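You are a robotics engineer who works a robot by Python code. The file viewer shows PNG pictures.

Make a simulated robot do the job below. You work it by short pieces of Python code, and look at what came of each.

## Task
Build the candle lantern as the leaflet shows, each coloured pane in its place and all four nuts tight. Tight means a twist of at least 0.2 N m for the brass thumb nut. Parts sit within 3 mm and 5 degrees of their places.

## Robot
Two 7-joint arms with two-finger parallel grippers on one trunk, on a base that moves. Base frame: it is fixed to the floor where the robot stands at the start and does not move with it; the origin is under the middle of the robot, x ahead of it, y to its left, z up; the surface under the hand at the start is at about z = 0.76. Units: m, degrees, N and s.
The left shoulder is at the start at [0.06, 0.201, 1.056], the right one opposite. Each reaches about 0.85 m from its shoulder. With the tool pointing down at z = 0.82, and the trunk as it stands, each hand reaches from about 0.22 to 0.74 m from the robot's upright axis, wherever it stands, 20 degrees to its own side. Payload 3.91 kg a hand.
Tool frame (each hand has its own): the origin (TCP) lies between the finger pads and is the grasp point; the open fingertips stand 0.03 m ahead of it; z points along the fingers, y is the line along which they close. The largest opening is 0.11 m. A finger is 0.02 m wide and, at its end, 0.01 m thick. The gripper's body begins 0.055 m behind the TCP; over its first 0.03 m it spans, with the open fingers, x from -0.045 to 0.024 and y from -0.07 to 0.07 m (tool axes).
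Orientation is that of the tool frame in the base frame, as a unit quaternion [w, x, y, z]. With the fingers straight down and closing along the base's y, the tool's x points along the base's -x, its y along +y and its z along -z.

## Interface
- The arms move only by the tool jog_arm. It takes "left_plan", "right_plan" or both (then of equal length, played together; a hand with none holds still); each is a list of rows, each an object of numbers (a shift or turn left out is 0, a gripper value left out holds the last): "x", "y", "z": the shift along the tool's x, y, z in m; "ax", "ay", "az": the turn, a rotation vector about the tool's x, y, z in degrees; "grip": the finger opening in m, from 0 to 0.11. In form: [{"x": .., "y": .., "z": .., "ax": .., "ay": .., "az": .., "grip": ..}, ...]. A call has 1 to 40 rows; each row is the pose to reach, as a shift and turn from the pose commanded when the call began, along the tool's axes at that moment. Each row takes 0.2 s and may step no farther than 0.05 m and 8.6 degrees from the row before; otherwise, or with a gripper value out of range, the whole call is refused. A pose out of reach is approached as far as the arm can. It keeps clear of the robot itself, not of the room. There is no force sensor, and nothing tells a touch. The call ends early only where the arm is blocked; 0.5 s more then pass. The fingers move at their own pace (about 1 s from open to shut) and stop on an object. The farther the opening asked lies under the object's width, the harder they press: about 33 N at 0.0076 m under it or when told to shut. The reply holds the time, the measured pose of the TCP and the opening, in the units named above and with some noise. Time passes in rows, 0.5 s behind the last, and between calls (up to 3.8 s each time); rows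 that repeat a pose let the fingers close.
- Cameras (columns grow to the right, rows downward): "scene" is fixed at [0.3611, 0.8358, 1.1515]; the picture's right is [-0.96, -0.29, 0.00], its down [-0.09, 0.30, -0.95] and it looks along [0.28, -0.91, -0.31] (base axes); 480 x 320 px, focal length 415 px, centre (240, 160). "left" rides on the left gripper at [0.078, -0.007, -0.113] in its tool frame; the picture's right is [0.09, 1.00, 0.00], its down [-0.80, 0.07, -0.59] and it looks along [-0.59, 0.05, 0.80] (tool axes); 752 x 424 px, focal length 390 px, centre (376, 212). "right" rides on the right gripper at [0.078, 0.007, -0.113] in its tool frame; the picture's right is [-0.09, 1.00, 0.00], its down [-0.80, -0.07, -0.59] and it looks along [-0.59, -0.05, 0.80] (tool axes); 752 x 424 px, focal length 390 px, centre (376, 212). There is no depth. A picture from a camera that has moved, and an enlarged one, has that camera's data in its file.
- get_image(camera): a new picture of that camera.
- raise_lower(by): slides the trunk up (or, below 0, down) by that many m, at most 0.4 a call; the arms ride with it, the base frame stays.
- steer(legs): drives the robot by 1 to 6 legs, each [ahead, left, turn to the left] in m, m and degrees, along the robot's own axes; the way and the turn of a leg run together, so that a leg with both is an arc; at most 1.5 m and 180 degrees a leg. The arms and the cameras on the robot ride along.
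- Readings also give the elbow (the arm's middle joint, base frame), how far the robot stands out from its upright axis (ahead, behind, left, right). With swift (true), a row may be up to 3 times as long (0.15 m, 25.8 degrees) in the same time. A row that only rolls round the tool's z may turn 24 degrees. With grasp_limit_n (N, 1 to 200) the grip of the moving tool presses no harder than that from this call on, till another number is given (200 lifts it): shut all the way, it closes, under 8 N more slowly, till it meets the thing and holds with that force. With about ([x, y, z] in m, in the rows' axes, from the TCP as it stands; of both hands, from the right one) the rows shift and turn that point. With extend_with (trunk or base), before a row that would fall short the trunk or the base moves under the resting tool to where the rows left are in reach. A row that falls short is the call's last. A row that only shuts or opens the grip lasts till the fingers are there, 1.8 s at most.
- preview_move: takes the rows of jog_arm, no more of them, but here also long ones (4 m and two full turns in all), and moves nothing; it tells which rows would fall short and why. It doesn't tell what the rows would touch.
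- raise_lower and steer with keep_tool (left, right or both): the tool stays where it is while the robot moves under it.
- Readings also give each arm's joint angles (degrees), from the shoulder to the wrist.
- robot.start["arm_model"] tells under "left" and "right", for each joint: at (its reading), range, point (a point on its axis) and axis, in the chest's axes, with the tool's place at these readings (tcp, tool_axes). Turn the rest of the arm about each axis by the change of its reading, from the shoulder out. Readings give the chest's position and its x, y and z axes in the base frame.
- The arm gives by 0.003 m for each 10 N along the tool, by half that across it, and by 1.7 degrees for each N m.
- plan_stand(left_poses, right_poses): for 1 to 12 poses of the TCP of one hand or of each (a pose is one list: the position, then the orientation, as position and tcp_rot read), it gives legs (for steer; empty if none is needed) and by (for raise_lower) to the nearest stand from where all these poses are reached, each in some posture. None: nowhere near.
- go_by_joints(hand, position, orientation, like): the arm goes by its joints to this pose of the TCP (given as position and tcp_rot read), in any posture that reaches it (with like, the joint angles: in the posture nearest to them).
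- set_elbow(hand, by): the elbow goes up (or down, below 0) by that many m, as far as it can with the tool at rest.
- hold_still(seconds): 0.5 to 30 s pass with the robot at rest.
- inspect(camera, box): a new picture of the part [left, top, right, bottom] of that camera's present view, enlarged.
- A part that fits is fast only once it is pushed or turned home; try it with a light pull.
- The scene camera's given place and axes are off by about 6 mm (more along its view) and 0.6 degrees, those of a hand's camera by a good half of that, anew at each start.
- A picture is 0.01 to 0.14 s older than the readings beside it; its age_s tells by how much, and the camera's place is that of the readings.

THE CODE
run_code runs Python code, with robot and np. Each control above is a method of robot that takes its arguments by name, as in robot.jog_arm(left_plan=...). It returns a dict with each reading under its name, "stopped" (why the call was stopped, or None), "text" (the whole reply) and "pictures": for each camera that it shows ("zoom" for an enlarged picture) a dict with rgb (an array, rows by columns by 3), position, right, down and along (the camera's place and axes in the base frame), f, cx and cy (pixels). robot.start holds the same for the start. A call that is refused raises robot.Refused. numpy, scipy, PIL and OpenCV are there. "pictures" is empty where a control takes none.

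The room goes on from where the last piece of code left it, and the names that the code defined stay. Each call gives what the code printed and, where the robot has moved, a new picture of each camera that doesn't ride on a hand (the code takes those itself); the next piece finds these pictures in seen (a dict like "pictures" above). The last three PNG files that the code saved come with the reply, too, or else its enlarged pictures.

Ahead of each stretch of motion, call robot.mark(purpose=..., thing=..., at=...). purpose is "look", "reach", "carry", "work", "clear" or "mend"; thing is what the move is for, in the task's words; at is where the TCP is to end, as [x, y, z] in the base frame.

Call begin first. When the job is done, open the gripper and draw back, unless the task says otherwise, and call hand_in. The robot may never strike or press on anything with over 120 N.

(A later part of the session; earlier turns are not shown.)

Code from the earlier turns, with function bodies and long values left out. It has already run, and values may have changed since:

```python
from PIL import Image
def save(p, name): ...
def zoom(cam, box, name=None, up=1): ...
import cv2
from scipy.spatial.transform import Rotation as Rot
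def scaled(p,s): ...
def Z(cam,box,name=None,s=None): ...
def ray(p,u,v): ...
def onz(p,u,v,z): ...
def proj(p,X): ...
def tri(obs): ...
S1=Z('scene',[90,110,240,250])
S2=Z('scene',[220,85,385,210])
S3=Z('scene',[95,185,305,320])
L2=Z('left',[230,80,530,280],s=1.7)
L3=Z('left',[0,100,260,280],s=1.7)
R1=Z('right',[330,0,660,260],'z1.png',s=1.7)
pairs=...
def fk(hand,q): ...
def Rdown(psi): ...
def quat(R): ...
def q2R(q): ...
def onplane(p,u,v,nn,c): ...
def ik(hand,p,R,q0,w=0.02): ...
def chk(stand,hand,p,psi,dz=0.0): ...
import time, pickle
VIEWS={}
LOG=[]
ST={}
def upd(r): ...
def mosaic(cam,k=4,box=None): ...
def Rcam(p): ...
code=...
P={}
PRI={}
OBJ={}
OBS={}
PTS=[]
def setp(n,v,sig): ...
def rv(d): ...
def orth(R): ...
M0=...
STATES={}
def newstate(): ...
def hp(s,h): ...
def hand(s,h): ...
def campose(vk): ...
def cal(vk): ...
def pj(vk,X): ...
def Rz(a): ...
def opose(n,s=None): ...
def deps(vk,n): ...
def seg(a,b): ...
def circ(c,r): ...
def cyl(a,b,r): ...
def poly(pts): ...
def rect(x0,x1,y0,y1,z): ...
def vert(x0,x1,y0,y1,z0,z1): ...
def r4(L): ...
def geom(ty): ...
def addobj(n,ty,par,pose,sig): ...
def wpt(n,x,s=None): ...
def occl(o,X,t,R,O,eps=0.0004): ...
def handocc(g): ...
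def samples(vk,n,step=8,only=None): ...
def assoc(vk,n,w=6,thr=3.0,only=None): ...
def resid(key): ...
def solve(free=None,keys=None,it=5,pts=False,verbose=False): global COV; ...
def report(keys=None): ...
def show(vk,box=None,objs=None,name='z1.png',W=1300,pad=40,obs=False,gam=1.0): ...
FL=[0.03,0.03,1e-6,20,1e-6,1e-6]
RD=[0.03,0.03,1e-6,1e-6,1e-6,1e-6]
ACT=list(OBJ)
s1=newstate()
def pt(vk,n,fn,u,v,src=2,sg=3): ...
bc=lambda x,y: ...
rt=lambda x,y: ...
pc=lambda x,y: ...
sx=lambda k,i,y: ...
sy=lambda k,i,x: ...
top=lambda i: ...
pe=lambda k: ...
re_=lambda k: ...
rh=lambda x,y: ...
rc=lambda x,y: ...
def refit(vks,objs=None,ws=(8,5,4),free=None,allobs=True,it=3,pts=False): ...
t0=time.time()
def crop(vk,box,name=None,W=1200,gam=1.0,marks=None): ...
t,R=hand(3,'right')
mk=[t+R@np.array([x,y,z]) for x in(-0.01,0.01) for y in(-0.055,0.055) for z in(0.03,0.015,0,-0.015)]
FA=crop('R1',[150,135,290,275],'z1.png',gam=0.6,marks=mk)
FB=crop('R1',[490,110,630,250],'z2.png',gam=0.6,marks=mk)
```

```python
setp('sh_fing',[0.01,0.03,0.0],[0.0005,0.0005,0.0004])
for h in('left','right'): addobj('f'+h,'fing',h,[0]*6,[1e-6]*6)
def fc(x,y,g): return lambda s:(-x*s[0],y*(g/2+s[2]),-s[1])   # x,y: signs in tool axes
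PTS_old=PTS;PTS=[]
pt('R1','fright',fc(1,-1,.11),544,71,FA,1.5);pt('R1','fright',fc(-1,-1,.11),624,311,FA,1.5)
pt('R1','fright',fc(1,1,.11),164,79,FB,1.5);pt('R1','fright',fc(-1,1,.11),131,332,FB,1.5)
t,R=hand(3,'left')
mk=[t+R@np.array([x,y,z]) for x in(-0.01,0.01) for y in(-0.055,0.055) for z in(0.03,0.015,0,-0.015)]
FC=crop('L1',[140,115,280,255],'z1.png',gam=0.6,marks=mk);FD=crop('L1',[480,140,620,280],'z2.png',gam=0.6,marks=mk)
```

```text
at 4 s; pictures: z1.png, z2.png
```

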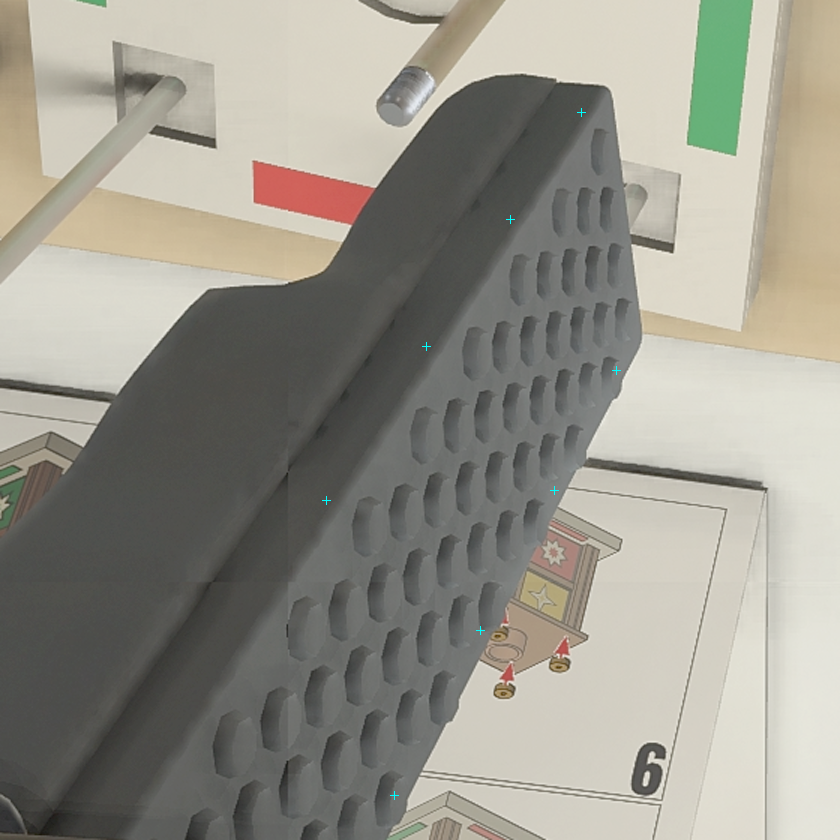

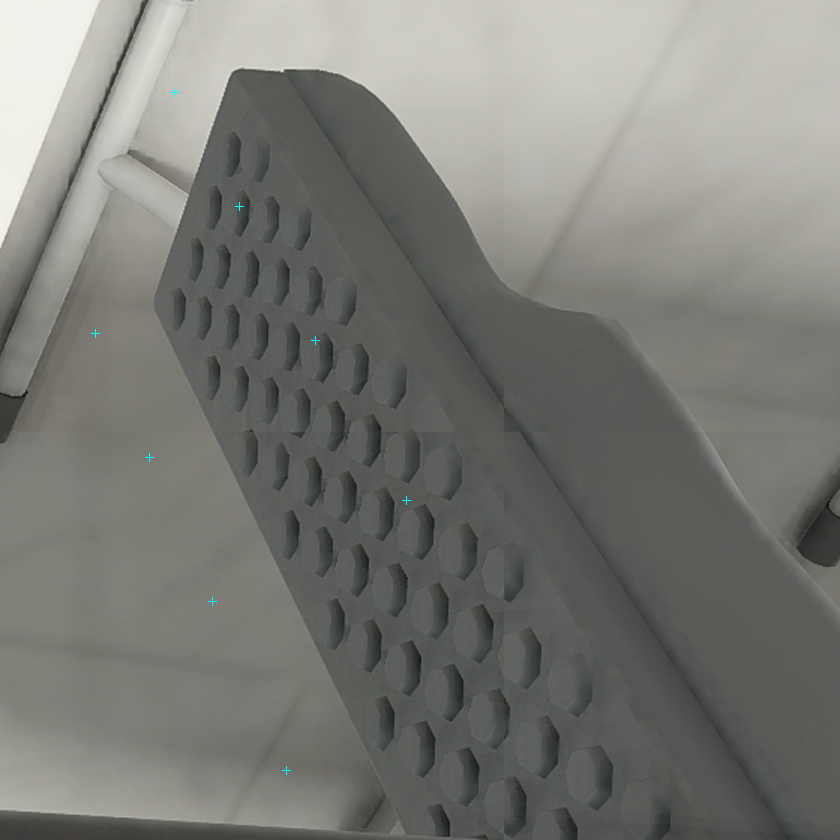

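```python
pt('L1','fleft',fc(1,-1,.11),610,87,FC,1.5);pt('L1','fleft',fc(-1,-1,.11),643,340,FC,1.5)
pt('L1','fleft',fc(1,1,.11),233,69,FD,1.5);pt('L1','fleft',fc(-1,1,.11),153,305,FD,1.5)
solve(it=6,pts=True)
for i,p in enumerate(PTS): print(p[0],resid((p[0],p[1],i))*p[4],end=' ')
print()
for n in ['left','right','scene','zb','base','cup','dl1','dr1','dl3','dr3','sh_fing']: print(n,P[n],COV[n])
# ---- motion helpers
from scipy.spatial.transform import Slerp
CMD={h:[np.array(ST[h+'_position']),q2R(ST[h+'_tcp_rot'])] for h in('left','right')}
def yaw_of(R): return np.degrees(np.arctan2(-R[1,0],-R[0,0]))
def path(p0,psi0,wps,vmax=0.04,amax=8.0,rad=0.03,ease=True):
    """wps: list of (xyz, psi, grip or None). Rounded polyline, rows of (p,psi,grip)."""
    pts=[np.r_[p0,psi0]]+[np.r_[w[0],w[1]] for w in wps];dense=[pts[0]];tag=[0]
    def ln(a,b): return max(np.linalg.norm((b-a)[:3]),1e-9)
    cur=pts[0]
    for i in range(1,len(pts)):
        a,b=pts[i-1],pts[i]
        if i<len(pts)-1:
            c=pts[i+1];r=min(rad,ln(a,b)/2,ln(b,c)/2);s=b+(a-b)*r/ln(a,b);e=b+(c-b)*r/ln(b,c)
        else: s=e=b
        for u in np.linspace(0,1,60)[1:]: dense.append(cur+(s-cur)*u);tag.append(i-1)
        if i<len(pts)-1:
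            for u in np.linspace(0,1,20)[1:]: dense.append((1-u)**2*s+2*u*(1-u)*b+u*u*e);tag.append(i-1 if u<0.5 else i)
        cur=e
    D=np.array(dense);d=np.diff(D,axis=0);dl=np.linalg.norm(d[:,:3],axis=1)
    c=np.r_[0,np.cumsum(np.maximum(dl/vmax,np.abs(d[:,3])/amax)+1e-9)];T=c[-1]
    if ease and T>1.5:
        n=int(np.ceil(T+1.3));w=np.ones(n);w[0]=0.5;w[-1]=0.3
        if n>3: w[-2]=0.7
        if w.sum()<T: w=np.r_[w[:1],1,w[1:]]
    else: w=np.ones(max(1,int(np.ceil(T))))
    s=np.cumsum(w)/w.sum()*T;out=[]
    for x in s:
        q=np.array([np.interp(x,c,D[:,j]) for j in range(4)]);k=tag[min(np.searchsorted(c,x),len(tag)-1)]
        g=None
        for w_ in wps[:k+1]:
            if len(w_)>2 and w_[2] is not None: g=w_[2]
        out.append((q[:3],q[3],g))
    return out
TILT={'left':np.eye(3),'right':np.eye(3)}
PSI={h:yaw_of(CMD[h][1]) for h in CMD}
def torows(h,pl,tilt=None):
    p0,R0=CMD[h];rows=[]
    for i,e in enumerate(pl):
        p,psi,g=e[:3];R=(e[3] if len(e)>3 else np.eye(3))@Rdown(psi)
        d=R0.T@(np.asarray(p)-p0);a=Rot.from_matrix(R0.T@R).as_rotvec(degrees=True)
        row=dict(x=float(d[0]),y=float(d[1]),z=float(d[2]),ax=float(a[0]),ay=float(a[1]),az=float(a[2]))
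        if g is not None: row['grip']=float(g)
        rows.append(row)
    return rows
def status(h):
    p=np.array(ST[h+'_position']);R=q2R(ST[h+'_tcp_rot'])
    print(h,'t',ST['time_s'],'pos',p,'err mm',np.round((p-CMD[h][0])*1000,1),'rot err',np.round(Rot.from_matrix(R@CMD[h][1].T).as_rotvec(degrees=True),2),'yaw %.1f'%yaw_of(R),'grip',ST[h+'_gripper_width'],'q',ST[h+'_joint angles'])
def run(h,pl,quiet=False,**kw):
    for i in range(0,len(pl),40):
        part=pl[i:i+40];r=upd(robot.jog_arm(**{h+'_plan':torows(h,part)},**kw));e=part[-1]
        CMD[h]=[np.array(e[0],float),(e[3] if len(e)>3 else np.eye(3))@Rdown(e[1])];PSI[h]=e[1]
        if r.get('stopped') or 'short' in r['text']: print(r['text']);break
    if not quiet: status(h)
    return r
def plan(h,wps,**k): return path(CMD[h][0],PSI[h],wps,**k)
def go(h,wps,kw={},**k): return run(h,plan(h,wps,**k),**kw)
def prev(h,wps,**k): print(robot.preview_move(**{h+'_plan':torows(h,plan(h,wps,**k)[:40])})['text'])
cup=opose('cup')[0];print(cup,PSI,opose('post1')[0])
prev('right',[([0.62,-0.19,1.08],-19,0.05),(cup+[0,0,0.16],-19.3),(cup+[0,0,0.04],-19.3)])
```

```text
R1 [0.4806 1.4665] R1 [-0.1641 -0.3691] R1 [-0.4167 -1.845 ] R1 [-0.2571  0.1634] L1 [0.0909 0.2792] L1 [-0.2528  0.5907] L1 [ 0.2362 -0.2045] L1 [-0.0083 -0.0453] 
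left [ 0.0009 -0.0016  0.0015  0.0065 -0.1425  0.1511] [0.0005 0.0002 0.001  0.0512 0.0535 0.0519]
right [-0.0008 -0.0012 -0.0004 -0.1524 -0.0064  0.3374] [0.0005 0.0002 0.001  0.0489 0.0551 0.0517]
scene [ 0.005  -0.0078 -0.0047  0.3308  0.0682  0.5294] [0.0008 0.0004 0.001  0.015  0.0169 0.0381]
zb [0.7677] [0.001]
base [  0.7319   0.1543   0.023  -19.3683   0.       0.    ] [0.0005 0.0003 0.0001 0.0439 0.     0.    ]
cup [ 0.6761 -0.1906  0.      0.      0.      0.    ] [0.0006 0.0003 0.     0.     0.     0.    ]
dl1 [-0.0008 -0.0001 -0.0005  0.1121 -0.1176 -0.0904] [0.0004 0.0004 0.0004 0.0538 0.062  0.0464]
dr1 [-0.0018 -0.0005  0.0002  0.066  -0.004  -0.0195] [0.0004 0.0004 0.0004 0.0612 0.0698 0.0531]
dl3 [-0.0001 -0.     -0.0001 -0.0106  0.0221  0.0041] [0.0003 0.0003 0.0003 0.0448 0.0463 0.0421]
dr3 [ 0.0003  0.0001  0.0002  0.0052 -0.0011 -0.0252] [0.0003 0.0002 0.0003 0.0453 0.0465 0.0423]
sh_fing [0.0096 0.0299 0.0003] [0.0001 0.0005 0.0003]
[ 0.6761 -0.1906  0.7677] {'left': np.float64(-9.061154265471243), 'right': np.float64(-8.946812918722408)} [ 0.6752 -0.2423  0.7677]
every row is in reach
at 4 s; pictures: scene
```

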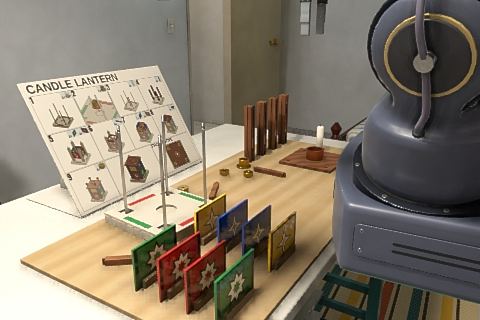

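```python
def snap(cam,k=4,box=None,objs=None,pad=12,name=None):
    s=newstate();name=name or '%s%d'%({'left':'L','right':'R','scene':'S'}[cam],s+100)
    if objs is not None and box is None:
        p=robot.get_image(camera=cam)['pictures'][cam];p=dict(p);p.update(cam=cam,k=1,s=s,objs=[])
        if cam=='scene': p.update(f=VIEWS['S0']['f']/6)
        VIEWS['tmp']=p;us=[samples('tmp',n)[3] for n in objs];del VIEWS['tmp'];u=np.vstack(us)
        box=[u[:,0].min()-pad,u[:,1].min()-pad,u[:,0].max()+pad,u[:,1].max()+pad]
    v=mosaic(cam,k,box);v['s']=s;v['objs']=list(ACT)
    if box is not None: v['box']=list(box)
    VIEWS[name]=v;return name
def rebase(h):
    s=newstate();t,R=hand(s,h);CMD[h]=[t,R];PSI[h]=yaw_of(R)
def view(vk,name='z1.png',W=1300):
    im=Image.fromarray(VIEWS[vk]['rgb']);im.resize((W,int(W*im.height/im.width)),Image.LANCZOS).save(name)
YB=P['base'][3]
robot.mark(purpose='reach',thing='candle cup',at=[0.676,-0.189,0.81])
go('right',[([0.66,-0.19,1.04],55,0.042),(cup+[0,0.002,0.20],YB+90),(cup+[0,0.002,0.14],YB+90)])
a=snap('right');b=snap('scene',6,[200,10,290,180])
refit([a],ws=(14,8,4),pts=True);report([k for k in OBS if k[0]==a])
for n in ['left','right','scene','zb','base','cup','post1',hp(newstate(),'right')]: print(n,P[n],COV[n])
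show(a,[0,0,752,300],name='z1.png');crop(b,[180,10,310,180],'z2.png')
```

```text
right t 7.7 pos [ 0.6776 -0.189   0.9087] err mm [ 1.5 -0.4  1. ] rot err [-0.16  0.03 -0.01] yaw 70.6 grip 0.0427 q [21.3, 47.5, 8.1, 84.9, -35.4, 47.8, -71.5]
R104 post1:111/0.4 nutA:79/1.0 nutB:19/1.2 cup:130/0.7 rail1:56/0.4
left [ 0.001  -0.0016  0.0014  0.017  -0.1517  0.15  ] [0.0003 0.0002 0.0007 0.0503 0.0532 0.0505]
right [-0.0009 -0.0013 -0.0004 -0.1748  0.0212  0.296 ] [0.0003 0.0002 0.0007 0.0367 0.0401 0.0468]
scene [ 0.005  -0.0079 -0.0043  0.3233  0.0653  0.5362] [0.0006 0.0004 0.0008 0.0147 0.0168 0.0351]
zb [0.7683] [0.0007]
base [  0.7319   0.1544   0.0229 -19.3614   0.       0.    ] [0.0003 0.0002 0.0001 0.0412 0.     0.    ]
cup [ 0.6761 -0.1905  0.      0.      0.      0.    ] [0.0003 0.0002 0.     0.     0.     0.    ]
post1 [  0.6753  -0.2421   0.     -14.1982   0.       0.    ] [0.0003 0.0002 0.     0.0932 0.     0.    ]
dr4 [-0.0002 -0.0001 -0.0007 -0.0274  0.024   0.0373] [0.0002 0.0003 0.0002 0.0382 0.0377 0.0393]
at 8 s; pictures: scene, z1.png, z2.png
```

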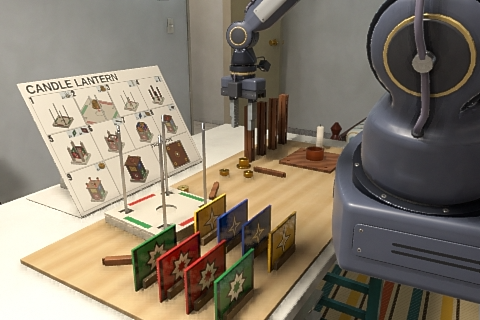

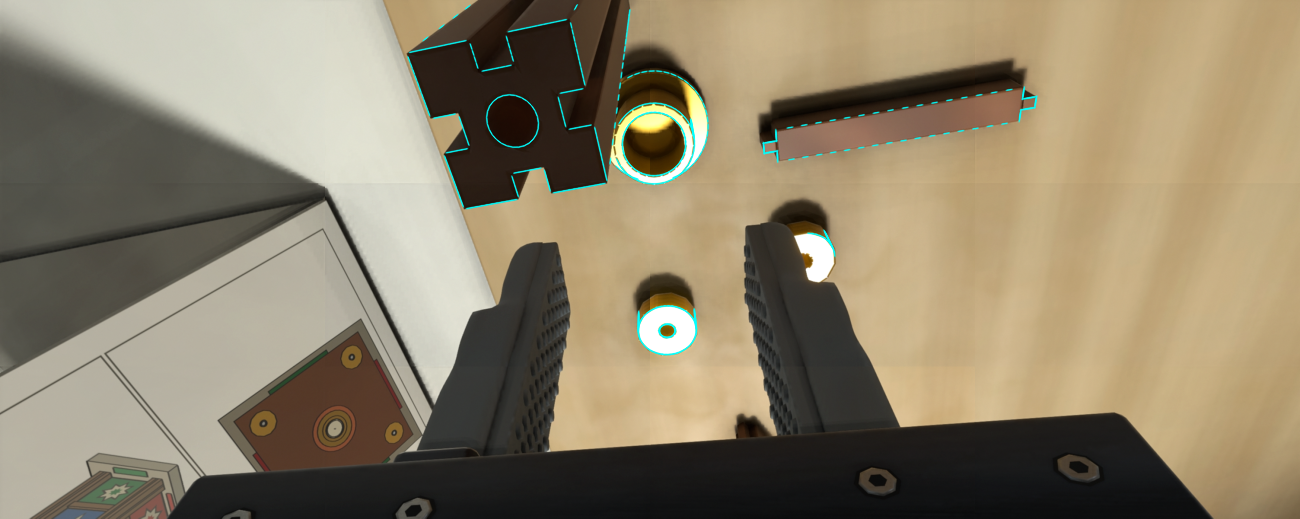

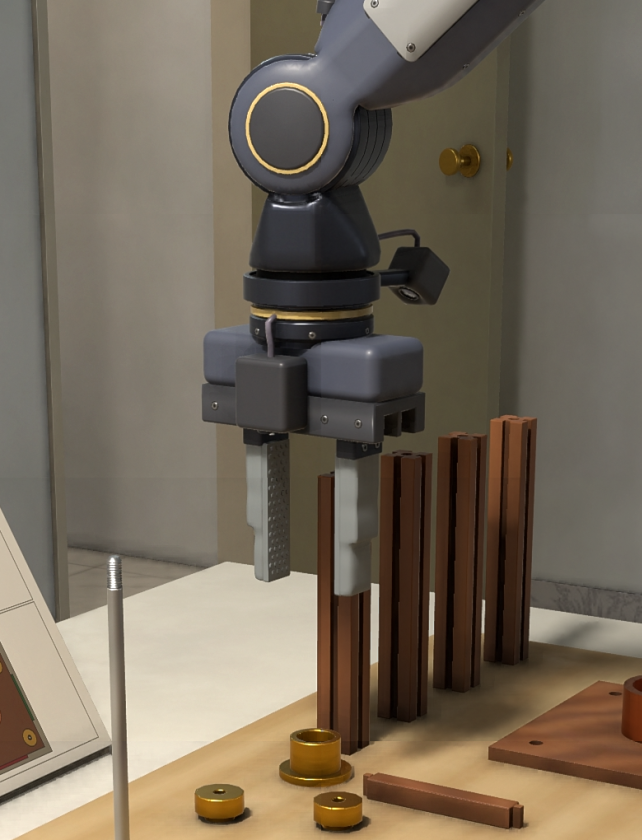

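```python
rebase('right');cup=opose('cup')[0]
g=cup+Rz(YB+90)@[0.002,0,0]+[0,0,0.041]
go('right',[(g,YB+90)],vmax=0.025)
a=snap('right',box=[280,100,470,250]);refit([a],['cup'],ws=(10,5),pts=True)
print(hand(newstate(),'right')[0]-opose('cup')[0],P[hp(newstate(),'right')])
show(a,[250,60,500,280],name='z1.png')
```

```text
right t 9.2 pos [ 0.6761 -0.1879  0.8108] err mm [-0.7  0.7  1.5] rot err [ 0.19  0.13 -0.1 ] yaw 70.5 grip 0.0427 q [23.2, 59.9, 4.8, 80.9, -38.3, 38.4, -70.3]
[-0.      0.0027  0.0426] [ 0.      0.      0.0001 -0.0049 -0.0053  0.    ]
at 9 s; pictures: scene, z1.png
```

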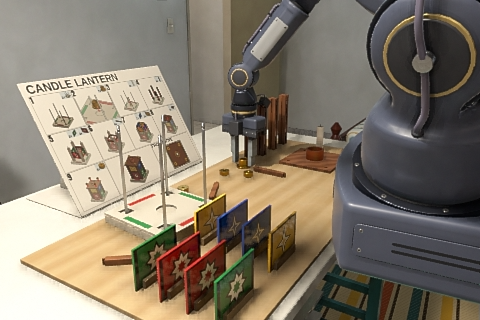

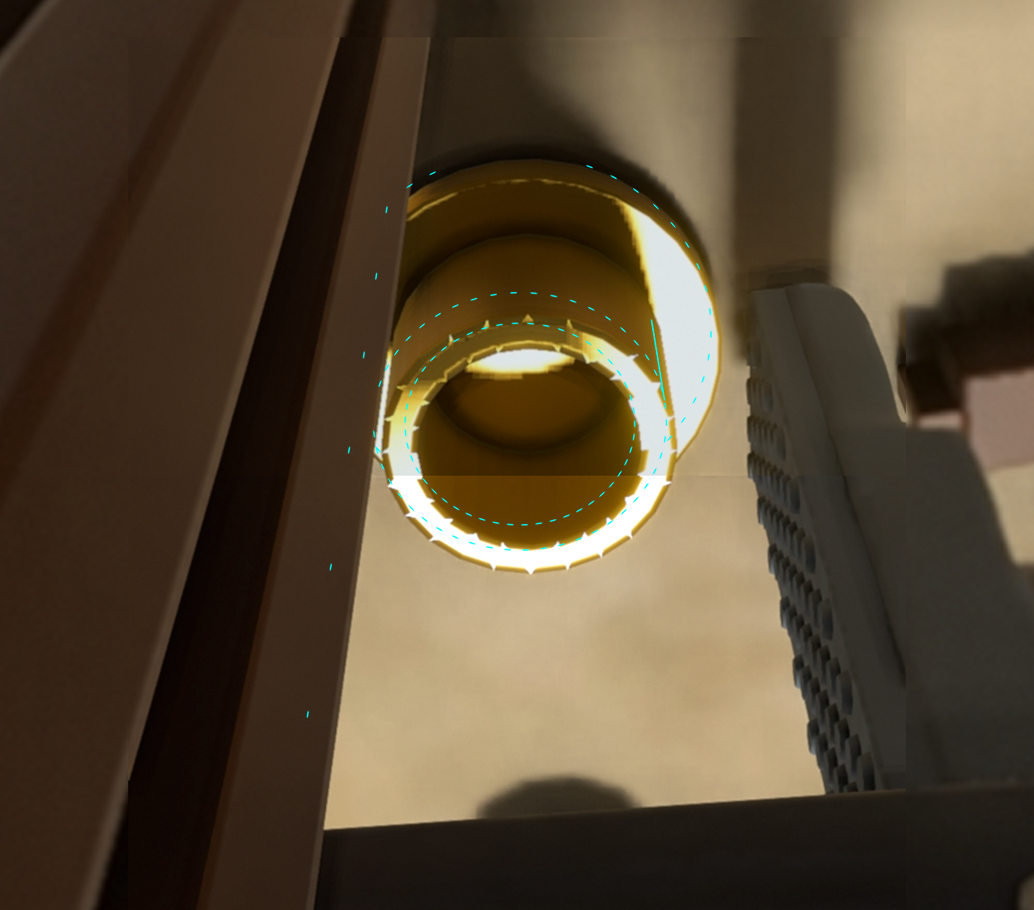

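```python
v=VIEWS[a];o,Rc=campose(a);print(v['position'],o,v['age_s'],Rot.from_matrix(orth(Rcam(v))@Rc.T).as_rotvec(degrees=True))
for k in('R104','R1','R0'):
    v=VIEWS[k];o,Rc=campose(k);print(k,(v['position']-o)*1000,Rot.from_matrix(orth(Rcam(v))@Rc.T).as_rotvec(degrees=True))
r=robot.get_image(camera='right');p=r['pictures']['right'];print(p['position'],p['age_s'],{k:v for k,v in r.items() if k!='pictures'})
r=robot.preview_move(right_plan=[{'z':0.0}]);print({k:v for k,v in r.items() if k!='pictures'})
print(LOG[-1]['text'])
a2=snap('right',name='Rt');show(a2,[0,0,752,300],name='z1.png')
```

```text
[ 0.6453 -0.2617  0.9229] [ 0.6453 -0.259   0.9241] 0.021 [ 0.0758 -0.3579  0.3794]
R104 [-0.4433 -0.1752 -0.5427] [-0.0687 -0.0773  0.265 ]
R1 [-0.7423  1.5033  1.051 ] [-0.1182  0.0253  0.3292]
R0 [-0.5552 -0.3932 -0.8455] [-0.1027  0.091   0.2679]
[ 0.6453 -0.2617  0.9229] 0.021 {'stopped': None, 'text': 'taken', 'taken': ''}
{'stopped': None, 'text': 'every row is in reach', 'every row is in reach': ''}
time_s: 9.2
left_position: [0.6246, 0.3974, 1.2013]
left_tcp_rot: [0.001, 0.079, 0.997, 0.001]
left_gripper_width: 0.1101
left_joint angles: [-10.4, 3.0, 0.2, 100.8, -20.1, 80.5, 14.7]
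left_elbow: [0.3431, 0.5235, 1.453]
right_position: [0.6761, -0.1879, 0.8108]
right_tcp_rot: [0.0, -0.577, 0.816, 0.002]
right_gripper_width: 0.0427
right_joint angles: [23.2, 59.9, 4.8, 80.9, -38.3, 38.4, -70.3]
right_elbow: [0.4798, -0.1922, 1.2551]
right joints allow a turn about the tool's z of: [310.0, -120.0]
trunk travel left (down, up): [-0.58, 0.01]
robot x, y, heading: [0.2127, 0.2221, -8.9]
stands out: [0.581, 0.287, 0.382, 0.437]
chest position: [0.216, 0.2226, 1.1398]
chest axes: [[0.9877, -0.1561, -0.0019], [0.1561, 0.9877, 0.0003], [0.0018, -0.0006, 1.0]]
at 9 s; pictures: scene, z1.png
```

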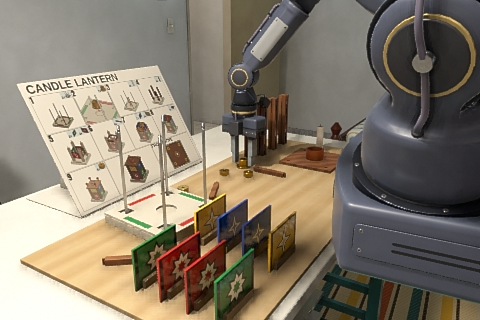

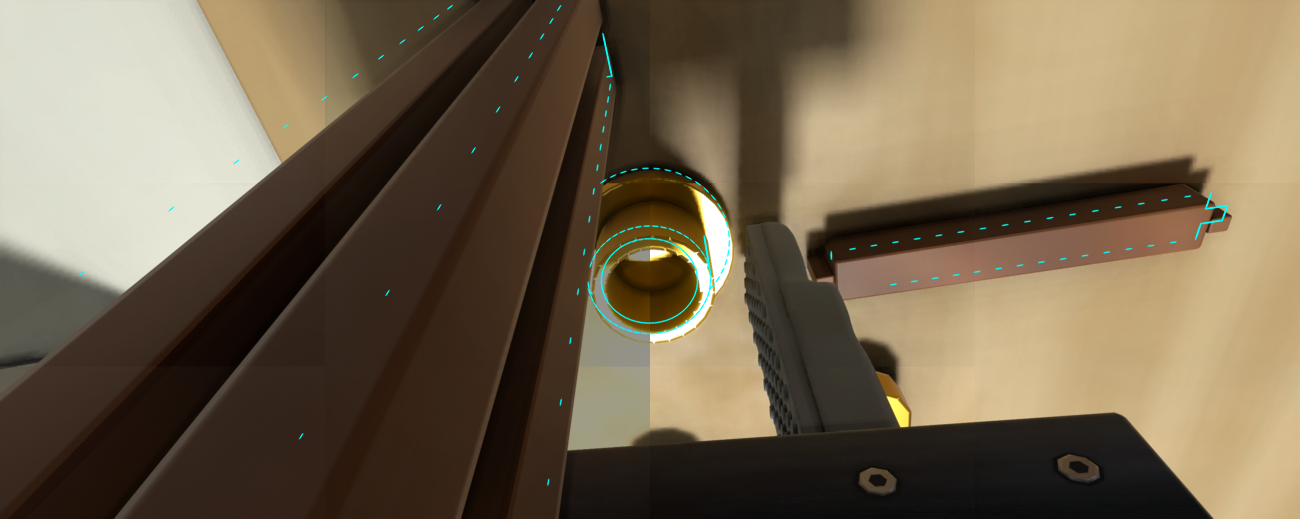

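```python
OBS.pop((a,'cup'),None);del VIEWS[a]
s=newstate();n=hp(s,'right');PRI[n]=(np.zeros(6),np.array([0.003]*3+[0.15]*3));P[n][:3]=[0.0005,-0.0025,-0.0005]
refit(['Rt'],['cup','rail1','post1'],ws=(16,10,5,4),free=[n],allobs=False);print(P[n],COV[n]);report([k for k in OBS if k[0]=='Rt'])
for k in('Rt','R104','R1','R0'):
    v=VIEWS[k];o,Rc=campose(k);Rt=hand(v['s'],'right')[1];print(k,Rt.T@(v['position']-o)*1000,Rt.T@Rot.from_matrix(orth(Rcam(v))@Rc.T).as_rotvec(degrees=True))
show('Rt',[0,0,752,300],name='z1.png')
```

```text
[ 0.0001 -0.0021 -0.0012 -0.0082 -0.0838 -0.051 ] [0.     0.     0.0001 0.0255 0.0194 0.0203]
Rt cup:124/1.1 rail1:46/0.7 post1:44/0.7
Rt [ 0.557  -0.3697 -0.1234] [ 0.2359 -0.1668 -0.4315]
R104 [0.3103 0.3604 0.5437] [ 0.0966  0.0391 -0.2647]
R1 [ 0.9677  1.3687 -1.0516] [ 0.1205  0.0065 -0.3293]
R0 [ 0.5554 -0.3926  0.8457] [ 0.1026  0.0906 -0.2681]
at 9 s; pictures: z1.png
```

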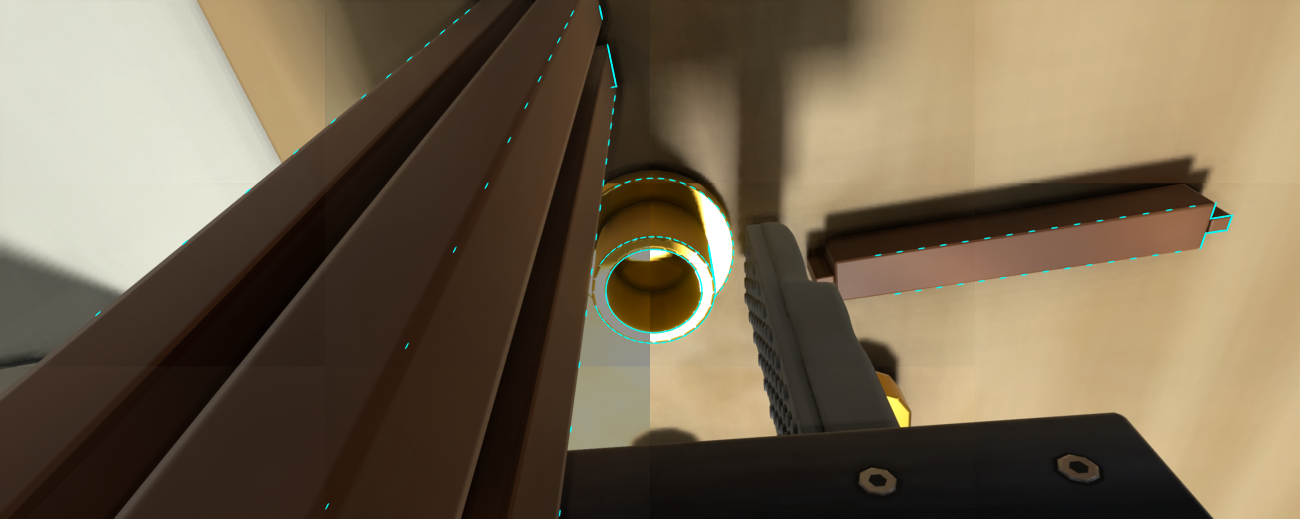

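```python
def frompic(v):
    c=v['cam'];R=orth(Rcam(v))@M0[c][1].T;return np.array(v['position'])-R@M0[c][0],R
import copy
READ=copy.deepcopy(STATES)
HV=[k for k in VIEWS if VIEWS[k]['cam']!='scene']
def setstate(s,h,t,R):
    t0,R0=hand(s,h);STATES[s][h]=(t,R,STATES[s][h][2]);n=hp(s,h)
    P[n]=np.r_[t0-t,Rot.from_matrix(R0@R.T).as_rotvec(degrees=True)]
for src in('read','pic'):
    for k in HV:
        v=VIEWS[k];s,h=v['s'],v['cam']
        setstate(s,h,*(READ[s][h][:2] if src=='read' else frompic(v)));PRI[hp(s,h)]=(np.zeros(6),np.array([0.001]*3+[0.1]*3))
    solve(it=5,pts=True);print(src)
    for k in HV: print('  ',k,P[hp(VIEWS[k]['s'],VIEWS[k]['cam'])]*[1e3,1e3,1e3,1,1,1])
    for n in ['left','right','scene','zb','base','cup']: print('  ',n,P[n])
```

```text
read
   L0 [-0.7262  0.2075 -0.0198  0.0765 -0.073  -0.0569]
   R0 [-0.9553 -0.227   0.8449  0.0632 -0.0203 -0.0302]
   L1 [-0.2489  0.4762  0.2823 -0.0392  0.069   0.0341]
   R1 [ 0.9579  0.5703  0.8694 -0.0019  0.0005 -0.0514]
   R104 [ 0.116   0.5657 -0.7488 -0.0457  0.0461  0.068 ]
   Rt [ 0.4378 -1.3231 -1.1034 -0.     -0.091   0.0036]
   left [ 0.0012 -0.0017  0.0012 -0.021  -0.1973  0.1225]
   right [-0.0007 -0.0013 -0.0007 -0.1522 -0.0022  0.2468]
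   scene [ 0.0042 -0.0077 -0.0039  0.3208  0.0618  0.5919]
   zb [0.7687]
   base [  0.7319   0.1549   0.0229 -19.3075   0.       0.    ]
   cup [ 0.6764 -0.19    0.      0.      0.      0.    ]
pic
   L0 [ 0.4696 -0.0297 -1.0486  0.0575 -0.0133  0.003 ]
   R0 [ 0.2803  0.8114  1.1525 -0.0093 -0.0955  0.0532]
   L1 [ 0.7027 -0.0566  0.3532 -0.0648  0.0011  0.0312]
   R1 [ 0.2297 -0.2182 -0.6038 -0.0366  0.0141 -0.009 ]
   R104 [-0.6266 -0.1645  0.5538  0.0086 -0.0443  0.0836]
   Rt [-1.4446 -0.0558 -0.2692 -0.0867  0.1021 -0.0426]
   left [ 0.0006 -0.0019  0.0022 -0.0535 -0.1976  0.0618]
   right [-0.0011 -0.0014  0.0002 -0.1334 -0.0104  0.1812]
   scene [ 0.0026 -0.0081 -0.0044  0.3211  0.0583  0.6825]
   zb [0.7681]
   base [  0.7315   0.1549   0.0229 -19.2182   0.       0.    ]
   cup [ 0.6766 -0.1902  0.      0.      0.      0.    ]
at 9 s; pictures: none, as the robot has not moved
```

```python
def fuse(v):
    s,h=v['s'],v['cam'];t1,R1_=READ[s][h][:2];t2,R2=frompic(v)
    return (t1+t2)/2,orth(R1_+R2)
HS=np.array([0.0007]*3+[0.07]*3)
for k in HV:
    v=VIEWS[k];setstate(v['s'],v['cam'],*fuse(v));PRI[hp(v['s'],v['cam'])]=(np.zeros(6),HS)
def hp(s,h):
    n='d%s%d'%(h[0],s)
    if n not in P: setp(n,[0]*6,[0.001]*3+[0.1]*3)
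    return n
_snap=snap
def snap(cam,*a,**k):
    s=newstate()
    if s not in READ: READ[s]=copy.deepcopy(STATES[s])
    name=_snap(cam,*a,**k)
    if cam!='scene':
        n=hp(s,cam);fresh=not P[n].any();setstate(s,cam,*fuse(VIEWS[name]));PRI[n]=(np.zeros(6),HS)
        if fresh: P[n][:]=0
    return name
solve(it=5,pts=True)
for n in ['left','right','scene','zb','base','cup','sh_cup']: print('  ',n,P[n])
FLIP=np.diag([-1.,1,-1])
def reparent(n,new,par,sig,s=None):
    s=s or newstate();t,R=opose(n,s)
    if par in('left','right'):
        th,Rh=hand(s,par);Rh=Rh@FLIP
    elif par=='board': th,Rh=np.array([0,0,P['zb'][0]]),np.eye(3)
    elif par is None: th,Rh=np.zeros(3),np.eye(3)
    else: th,Rh=opose(par,s)
    t=Rh.T@(t-th);R=Rh.T@R;z=R[:,2];tl=np.degrees([-z[1],z[0]]);R2=rv([*tl,0]).T@R
    addobj(new,OBJ[n]['type'],par,[*t,np.degrees(np.arctan2(R2[1,0],R2[0,0])),*tl],sig)
    if n in ACT: ACT.remove(n)
    if new not in ACT: ACT.append(new)
def grip(h,g,**kw):
    p,R=CMD[h];return run(h,[(p,PSI[h],g,R@Rdown(PSI[h]).T)],**kw)
rebase('right');s0=newstate()
reparent('cup','cup@','right',[0.002,0.002,0.002,1e-6,2,2]);P['cup@'][1]=0;PRI['cup@'][0][1]=0;print(P['cup@'])
grip('right',0.0,grasp_limit_n=20)
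B0=opose('base')[0];YB=P['base'][3];p=CMD['right'][0]
robot.mark(purpose='carry',thing='candle cup',at=[*B0[:2],0.83])
go('right',[(p+[0,0.002,0.12],YB+90),(p+[0.005,0.04,0.225],YB+90),(B0+[0,0,0.245],YB+90),(B0+[0,0,0.14],YB+90)],rad=0.04)
a=snap('right');refit([a],['cup@'],ws=(16,8,5),free=['cup@'],allobs=False);refit([a],ws=(14,8,4),pts=True);report([k for k in OBS if k[0]==a])
for n in ['left','right','base','cup@',hp(newstate(),'right')]: print(n,P[n])
show(a,[0,0,752,300],name='z1.png')
```

```text
left [ 0.0009 -0.0018  0.0017 -0.0393 -0.1975  0.0863]
   right [-0.0009 -0.0013 -0.0003 -0.1433 -0.0051  0.2046]
   scene [ 0.0034 -0.008  -0.0042  0.3201  0.0617  0.643 ]
   zb [0.7685]
   base [  0.7316   0.1549   0.0229 -19.2567   0.       0.    ]
   cup [ 0.6765 -0.1901  0.      0.      0.      0.    ]
   sh_cup [0.0196 0.005  0.0138 0.0108 0.023 ]
[ -0.0007   0.      -0.0414 -70.5498  -0.1028   0.1772]
right t 10.6 pos [ 0.6761 -0.1877  0.8113] err mm [-0.4  1.9  1.4] rot err [-0.01  0.09  0.07] yaw 70.6 grip 0.0255 q [23.2, 59.9, 4.9, 80.7, -38.2, 38.7, -70.5]
right t 14.7 pos [0.7316 0.1584 0.9295] err mm [-0.   3.5 -1.9] rot err [ 0.04 -0.25 -0.12] yaw 70.6 grip 0.0254 q [-17.2, 62.6, 11.1, 77.4, -35.8, 54.5, -31.9]
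R107 cup@:97/0.7 base:247/0.3 B1:11/0.4 B2:44/0.2 Y2:42/0.4 G1:6/0.9 R1:38/0.2 R2:36/0.2 G2:34/0.3 rail4:13/0.9
left [ 0.0008 -0.0019  0.0018 -0.0506 -0.1822  0.0756]
right [-0.001  -0.0013 -0.0002 -0.1333  0.0092  0.2246]
base [  0.7318   0.155    0.0229 -19.2502   0.       0.    ]
cup@ [ -0.003    0.      -0.0413 -70.5498   0.1237   3.7165]
dr7 [-0.0002  0.0001  0.     -0.0452 -0.009  -0.0479]
at 15 s; pictures: scene, z1.png
```

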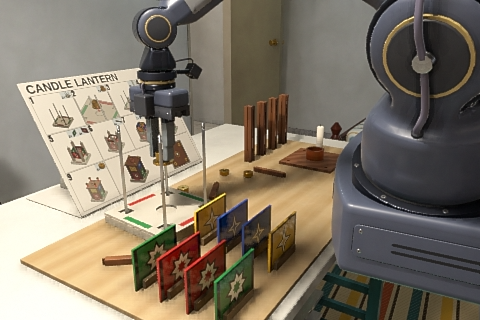

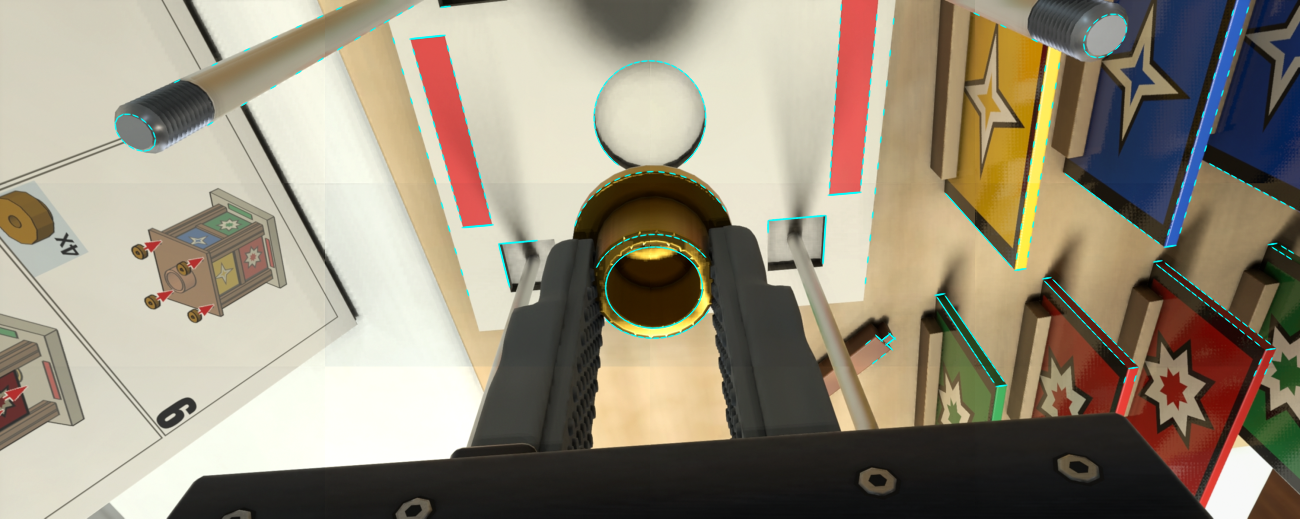

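```python
b=snap('scene',6,objs=['cup@']);c=snap('left',4,[0,0,376,212])
refit([c],['base'],ws=(8,4),pts=True)
show(a,[300,70,460,210],['cup@'],name='z1.png',W=1000,gam=0.7);show(b,None,['cup@'],name='z2.png',W=800,gam=0.7);show(c,[0,0,376,212],['cup@','base'],name='z3.png',W=1000)
```

```text
at 15 s; pictures: z1.png, z2.png, z3.png
```

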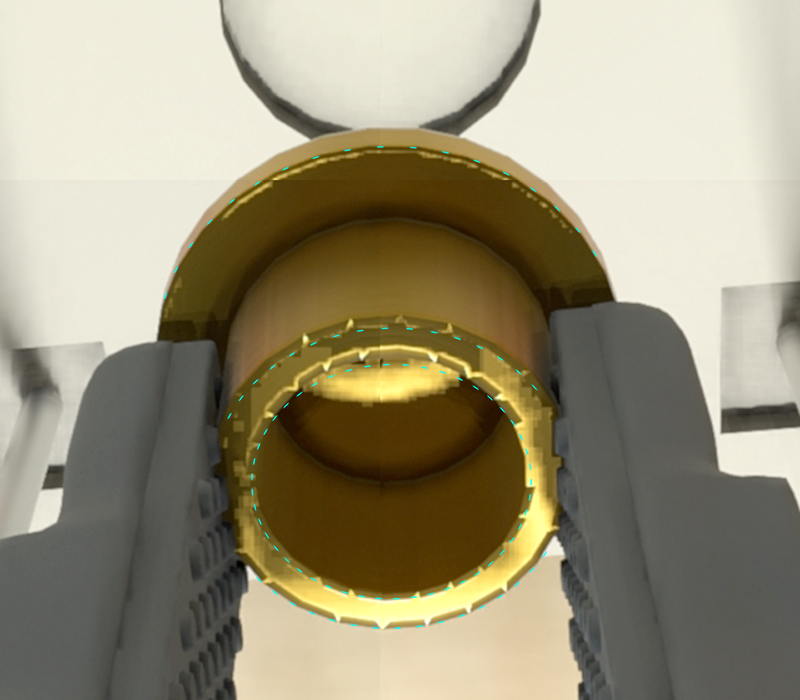

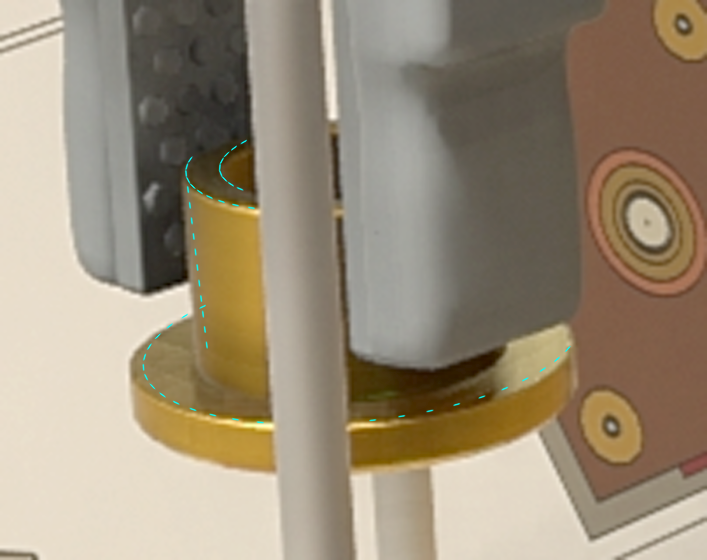

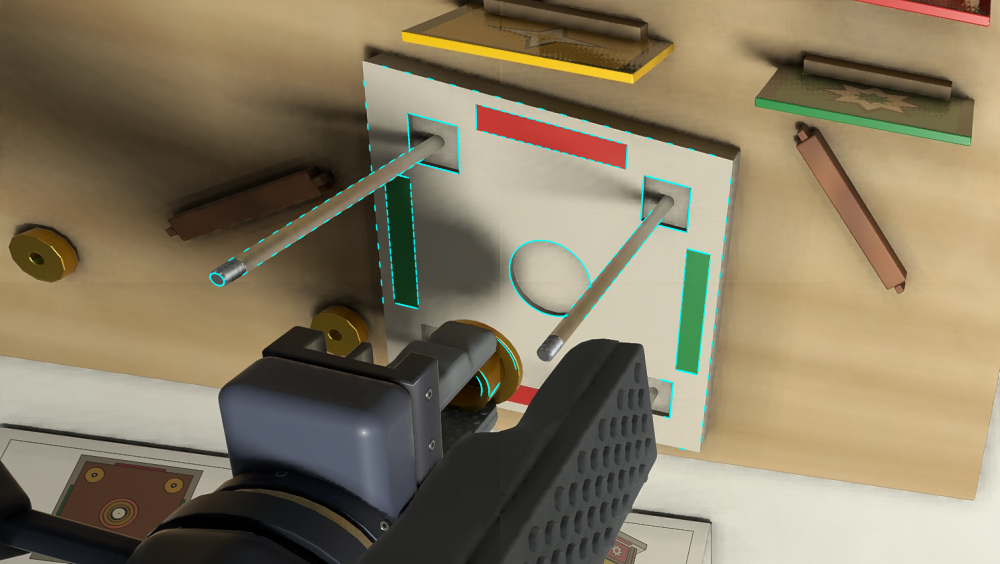

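```python
code=code.replace("cyl((0,0,hf),(0,0,H),r)];O=[('c',(0,0,hf/2)","cyl((0,0,hf),(0,0,H),r),circ((0,0,0),rf),cyl((0,0,0),(0,0,hf),rf),circ((0,0,hf),r)];O=[('c',(0,0,hf/2)")
def regeom():
    exec(code[code.index('def geom('):code.index('def addobj')],globals())
regeom()
P['cup@']=np.array([-0.0012,0,-0.0414,-70.5,0,0]);P['sh_cup']=np.array([0.02,0.004,0.014,0.0105,0.023])
for k in list(OBS):
    if k[1]=='cup': del OBS[k]
refit([a,b,c],['cup@'],ws=(8,5,4),free=['cup@','sh_cup',hp(newstate(),'right')])
print(P['cup@'],P['sh_cup'],P[hp(newstate(),'right')]);report([k for k in OBS if k[1]=='cup@'])
show(a,[300,70,460,210],['cup@'],name='z1.png',W=1000,gam=0.7);show(b,None,['cup@'],name='z2.png',W=800,gam=0.7)
print(opose('cup@',newstate())[0]-opose('base')[0])
```

```text
[ -0.002   -0.0001  -0.0413 -70.5498   0.1021   1.6141] [0.0197 0.004  0.0137 0.0107 0.0225] [-0.0002  0.0002  0.     -0.0476 -0.0076 -0.0486]
R107 cup@:135/0.6
S107 cup@:78/0.7
L107 cup@:24/0.9
[-0.0007  0.001   0.0983]
at 15 s; pictures: z1.png, z2.png
```

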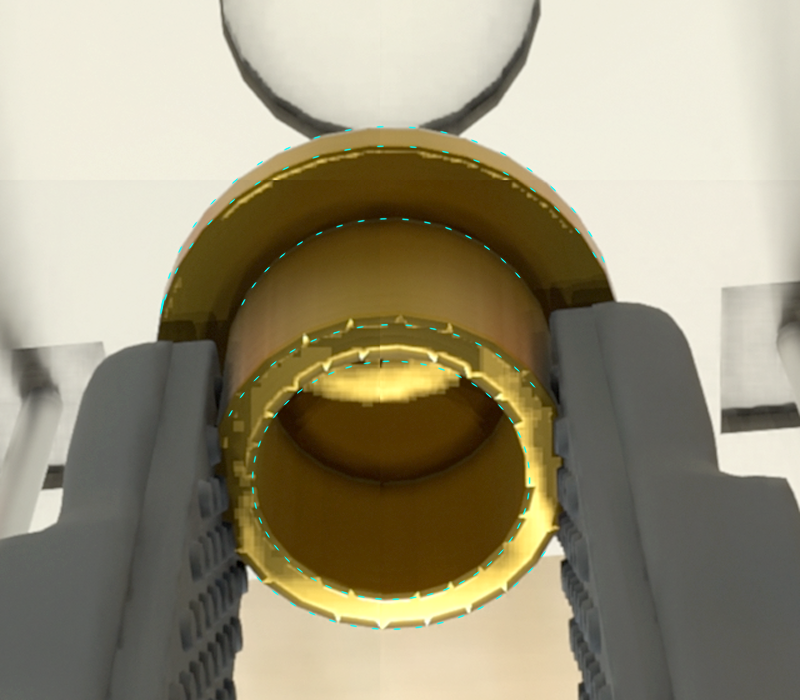

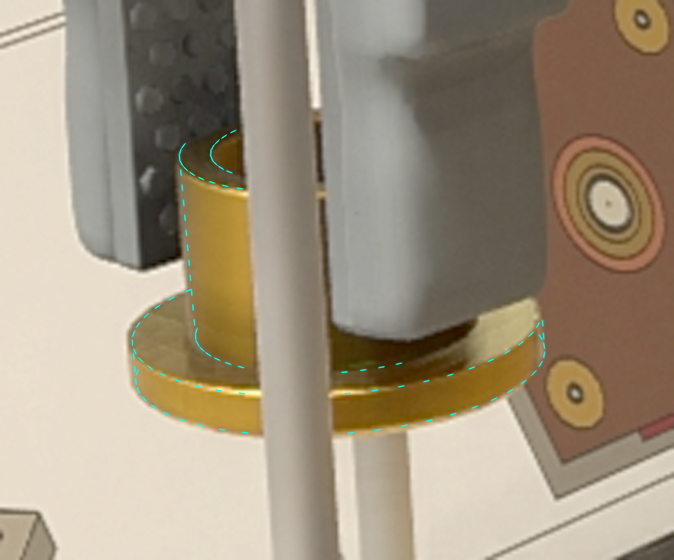

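```python
rebase('right')
RAW={h:[CMD[h][0].copy(),CMD[h][1].copy()] for h in CMD};RAWLOG={}
def run(h,pl,quiet=False,**kw):
    for i in range(0,len(pl),40):
        part=pl[i:i+40];rows=torows(h,part);r=upd(robot.jog_arm(**{h+'_plan':rows},**kw));e=part[-1];w=rows[-1]
        RAW[h]=[RAW[h][0]+RAW[h][1]@[w['x'],w['y'],w['z']],RAW[h][1]@rv([w['ax'],w['ay'],w['az']])];RAWLOG[len(LOG)]=copy.deepcopy(RAW)
        CMD[h]=[np.array(e[0],float),(e[3] if len(e)>3 else np.eye(3))@Rdown(e[1])];PSI[h]=e[1]
        if r.get('stopped') or 'short' in r['text']: print(r['text']);break
    if not quiet: status(h)
    return r
def handfor(n,t,R):
    """hand pose that puts held object n at world pose (t,R)"""
    p=P[n];Ro=rv([p[4],p[5],0])@Rz(p[3]);Rh=R@Ro.T;return t-Rh@p[:3],Rh@FLIP
def lin(h,goals,vmax=0.03,amax=6,grip=None,tail=True):
    """straight segments through full poses [(t,R,(vmax))]; rows"""
    p0,R0=CMD[h];psi=PSI[h];out=[]
    for j,gl in enumerate(goals):
        p1,R1=gl[:2];vm=gl[2] if len(gl)>2 else vmax;a=Rot.from_matrix(R1@R0.T).as_rotvec(degrees=True)
        T=max(np.linalg.norm(p1-p0)/vm,np.linalg.norm(a)/amax,1e-6);n=int(np.ceil(T));w=np.ones(n)
        if tail and j==len(goals)-1 and T>1.5: w=np.r_[w,0.4]
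        for u in np.cumsum(w)/w.sum():
            R=rv(a*u)@R0;y=yaw_of(R);psi=psi+(y-psi+180)%360-180;out.append((p0+(p1-p0)*u,psi,grip,R@Rdown(psi).T))
        p0,R0=p1,R1
    return out
def relerr(n,tgt,Rt=None):
    t,R=opose(n,newstate());Rb=opose('base')[1];d=Rb.T@(t-tgt)*1000;z=Rb.T@R[:,2]
    print(n,'off mm (base axes)',np.round(d,2),'lean deg',np.round(np.degrees(z[:2]),2),'yaw rel %.2f'%((np.degrees(np.arctan2(R[1,0],R[0,0]))-P['base'][3]+45)%90-45));return d
def look(h,held=None,k=4,box=None,extra=(),ws=(14,8,4),objs=None,glob=False):
    vs=[snap(h,k,box)]
    for cam in extra: vs.append(snap(cam,6 if cam=='scene' else 4,objs=[held]) if cam=='scene' else snap(cam,4))
    s=newstate();fr=[hp(s,'left'),hp(s,'right')]+([held] if held else [])
    keys=[]
    for w in ws:
        keys=[]
        for vk in vs:
            for n in (objs or VIEWS[vk]['objs']):
                if n in VIEWS[vk]['objs'] and assoc(vk,n,w): keys.append((vk,n))
        solve(free=fr,keys=keys+[k_ for k_ in OBS if k_[1]==held and k_ not in keys],it=3)
    if glob: solve(it=2,pts=True)
    report(keys);print('hand corr',P[hp(s,h)]*[1e3,1e3,1e3,1,1,1],'true-cmd',np.round((hand(s,h)[0]-CMD[h][0])*1e3,2),np.round(Rot.from_matrix(hand(s,h)[1]@CMD[h][1].T).as_rotvec(degrees=True),2))
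    if held: print(held,P[held]*[1e3,1e3,1e3,1,1,1])
    return vs
B0=opose('base')[0];Rc_=Rz(P['base'][3]+90)@Rz(P['cup@'][3])
t,R=handfor('cup@',B0+[0,0,0.005],rv(Rz(YB+90)@[0,0.8,0])@Rc_)
run('right',lin('right',[(t,R)],0.025))
vs=look('right','cup@',extra=['scene']);relerr('cup@',opose('base')[0])
show(vs[0],[0,0,752,300],name='z1.png');show(vs[1],None,['cup@'],name='z2.png',W=700,pad=100)
```

```text
right t 16.0 pos [0.7313 0.1569 0.8369] err mm [-0.9  0.3 -0.3] rot err [0.13 0.14 0.03] yaw 70.8 grip 0.0254 q [-14.9, 72.9, 8.1, 75.4, -38.4, 44.7, -31.4]
R108 base:253/0.3 B2:2/0.5 Y2:26/0.7 cup@:133/0.7
S108 base:70/0.3 nutD:18/0.5 cup@:67/0.7
hand corr [-0.4402 -0.2635  0.1615 -0.0002 -0.0012 -0.0639] true-cmd [-1.06 -0.36  0.66] [ 0.19  0.11 -0.06]
cup@ [ -2.0492  -0.0571 -41.2853 -70.5498   0.0915   1.6083]
cup@ off mm (base axes) [-1.   -0.6   5.66] lean deg [0.16 0.65] yaw rel 19.39
at 16 s; pictures: scene, z1.png, z2.png
```

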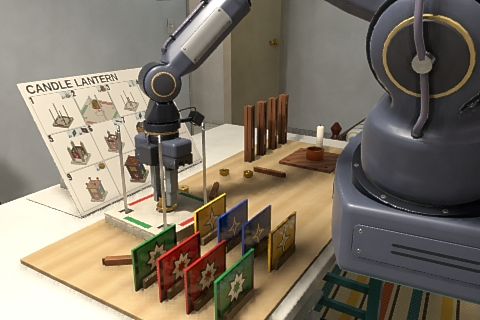

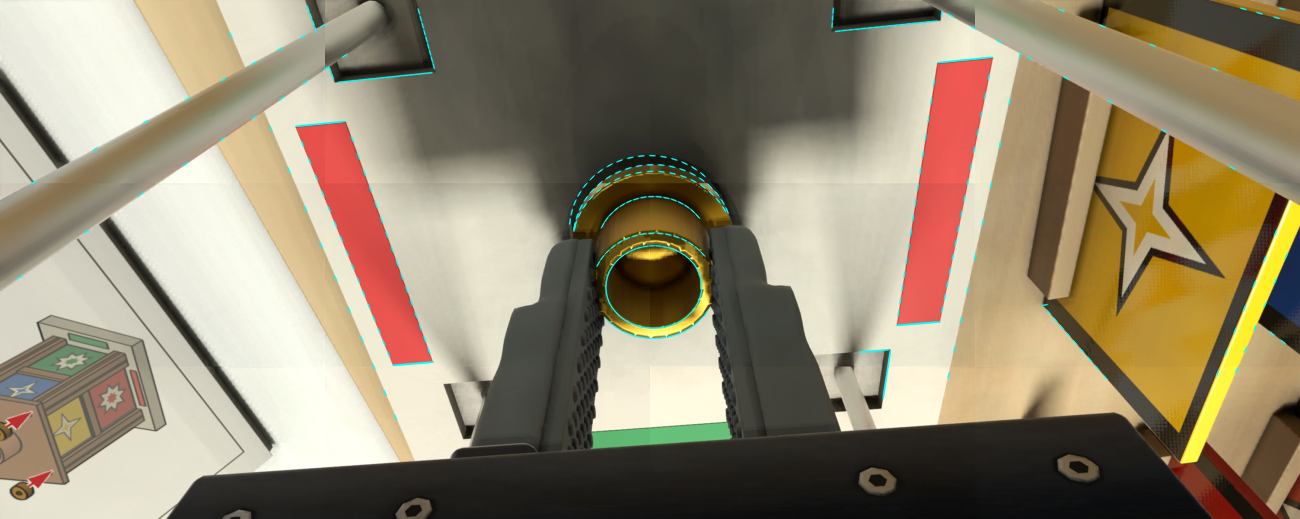

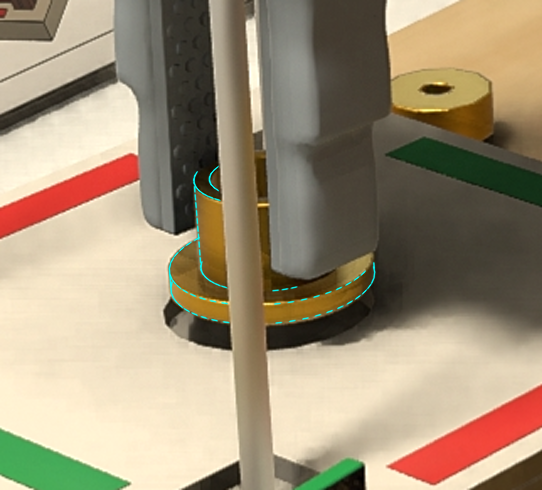

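```python
rebase('right');B0=opose('base')[0];Rk=opose('cup@',newstate())[1]
g1=handfor('cup@',B0+[0,0,0.003],Rk);g2=handfor('cup@',B0+[0,0,-0.004],Rk)
run('right',lin('right',[(*g1,0.002),(*g2,0.003)]))
vs=look('right','cup@',extra=['scene']);relerr('cup@',opose('base')[0])
show(vs[0],[250,50,500,250],name='z1.png',gam=0.6,W=900);show(vs[1],None,['cup@'],name='z2.png',W=700,pad=100)
```

```text
right t 17.4 pos [0.7333 0.1578 0.8274] err mm [ 1.   1.4 -0.8] rot err [-0.06  0.03  0.09] yaw 70.8 grip 0.0254 q [-14.7, 74.3, 7.9, 74.4, -38.5, 44.3, -31.5]
R109 base:242/0.4 Y2:13/0.6 cup@:78/1.0
S109 base:81/0.2 G2:5/0.2 nutD:15/0.4 cup@:17/0.5
hand corr [-0.4424 -0.3558  0.1806 -0.0451 -0.0076 -0.0485] true-cmd [ 0.31 -0.32  0.26] [-0.03  0.05 -0.  ]
cup@ [ -2.045   -0.0509 -41.2863 -70.5498   0.1316   1.5918]
cup@ off mm (base axes) [ 0.37 -0.23 -3.74] lean deg [0.23 0.68] yaw rel 19.39
at 17 s; pictures: scene, z1.png, z2.png
```

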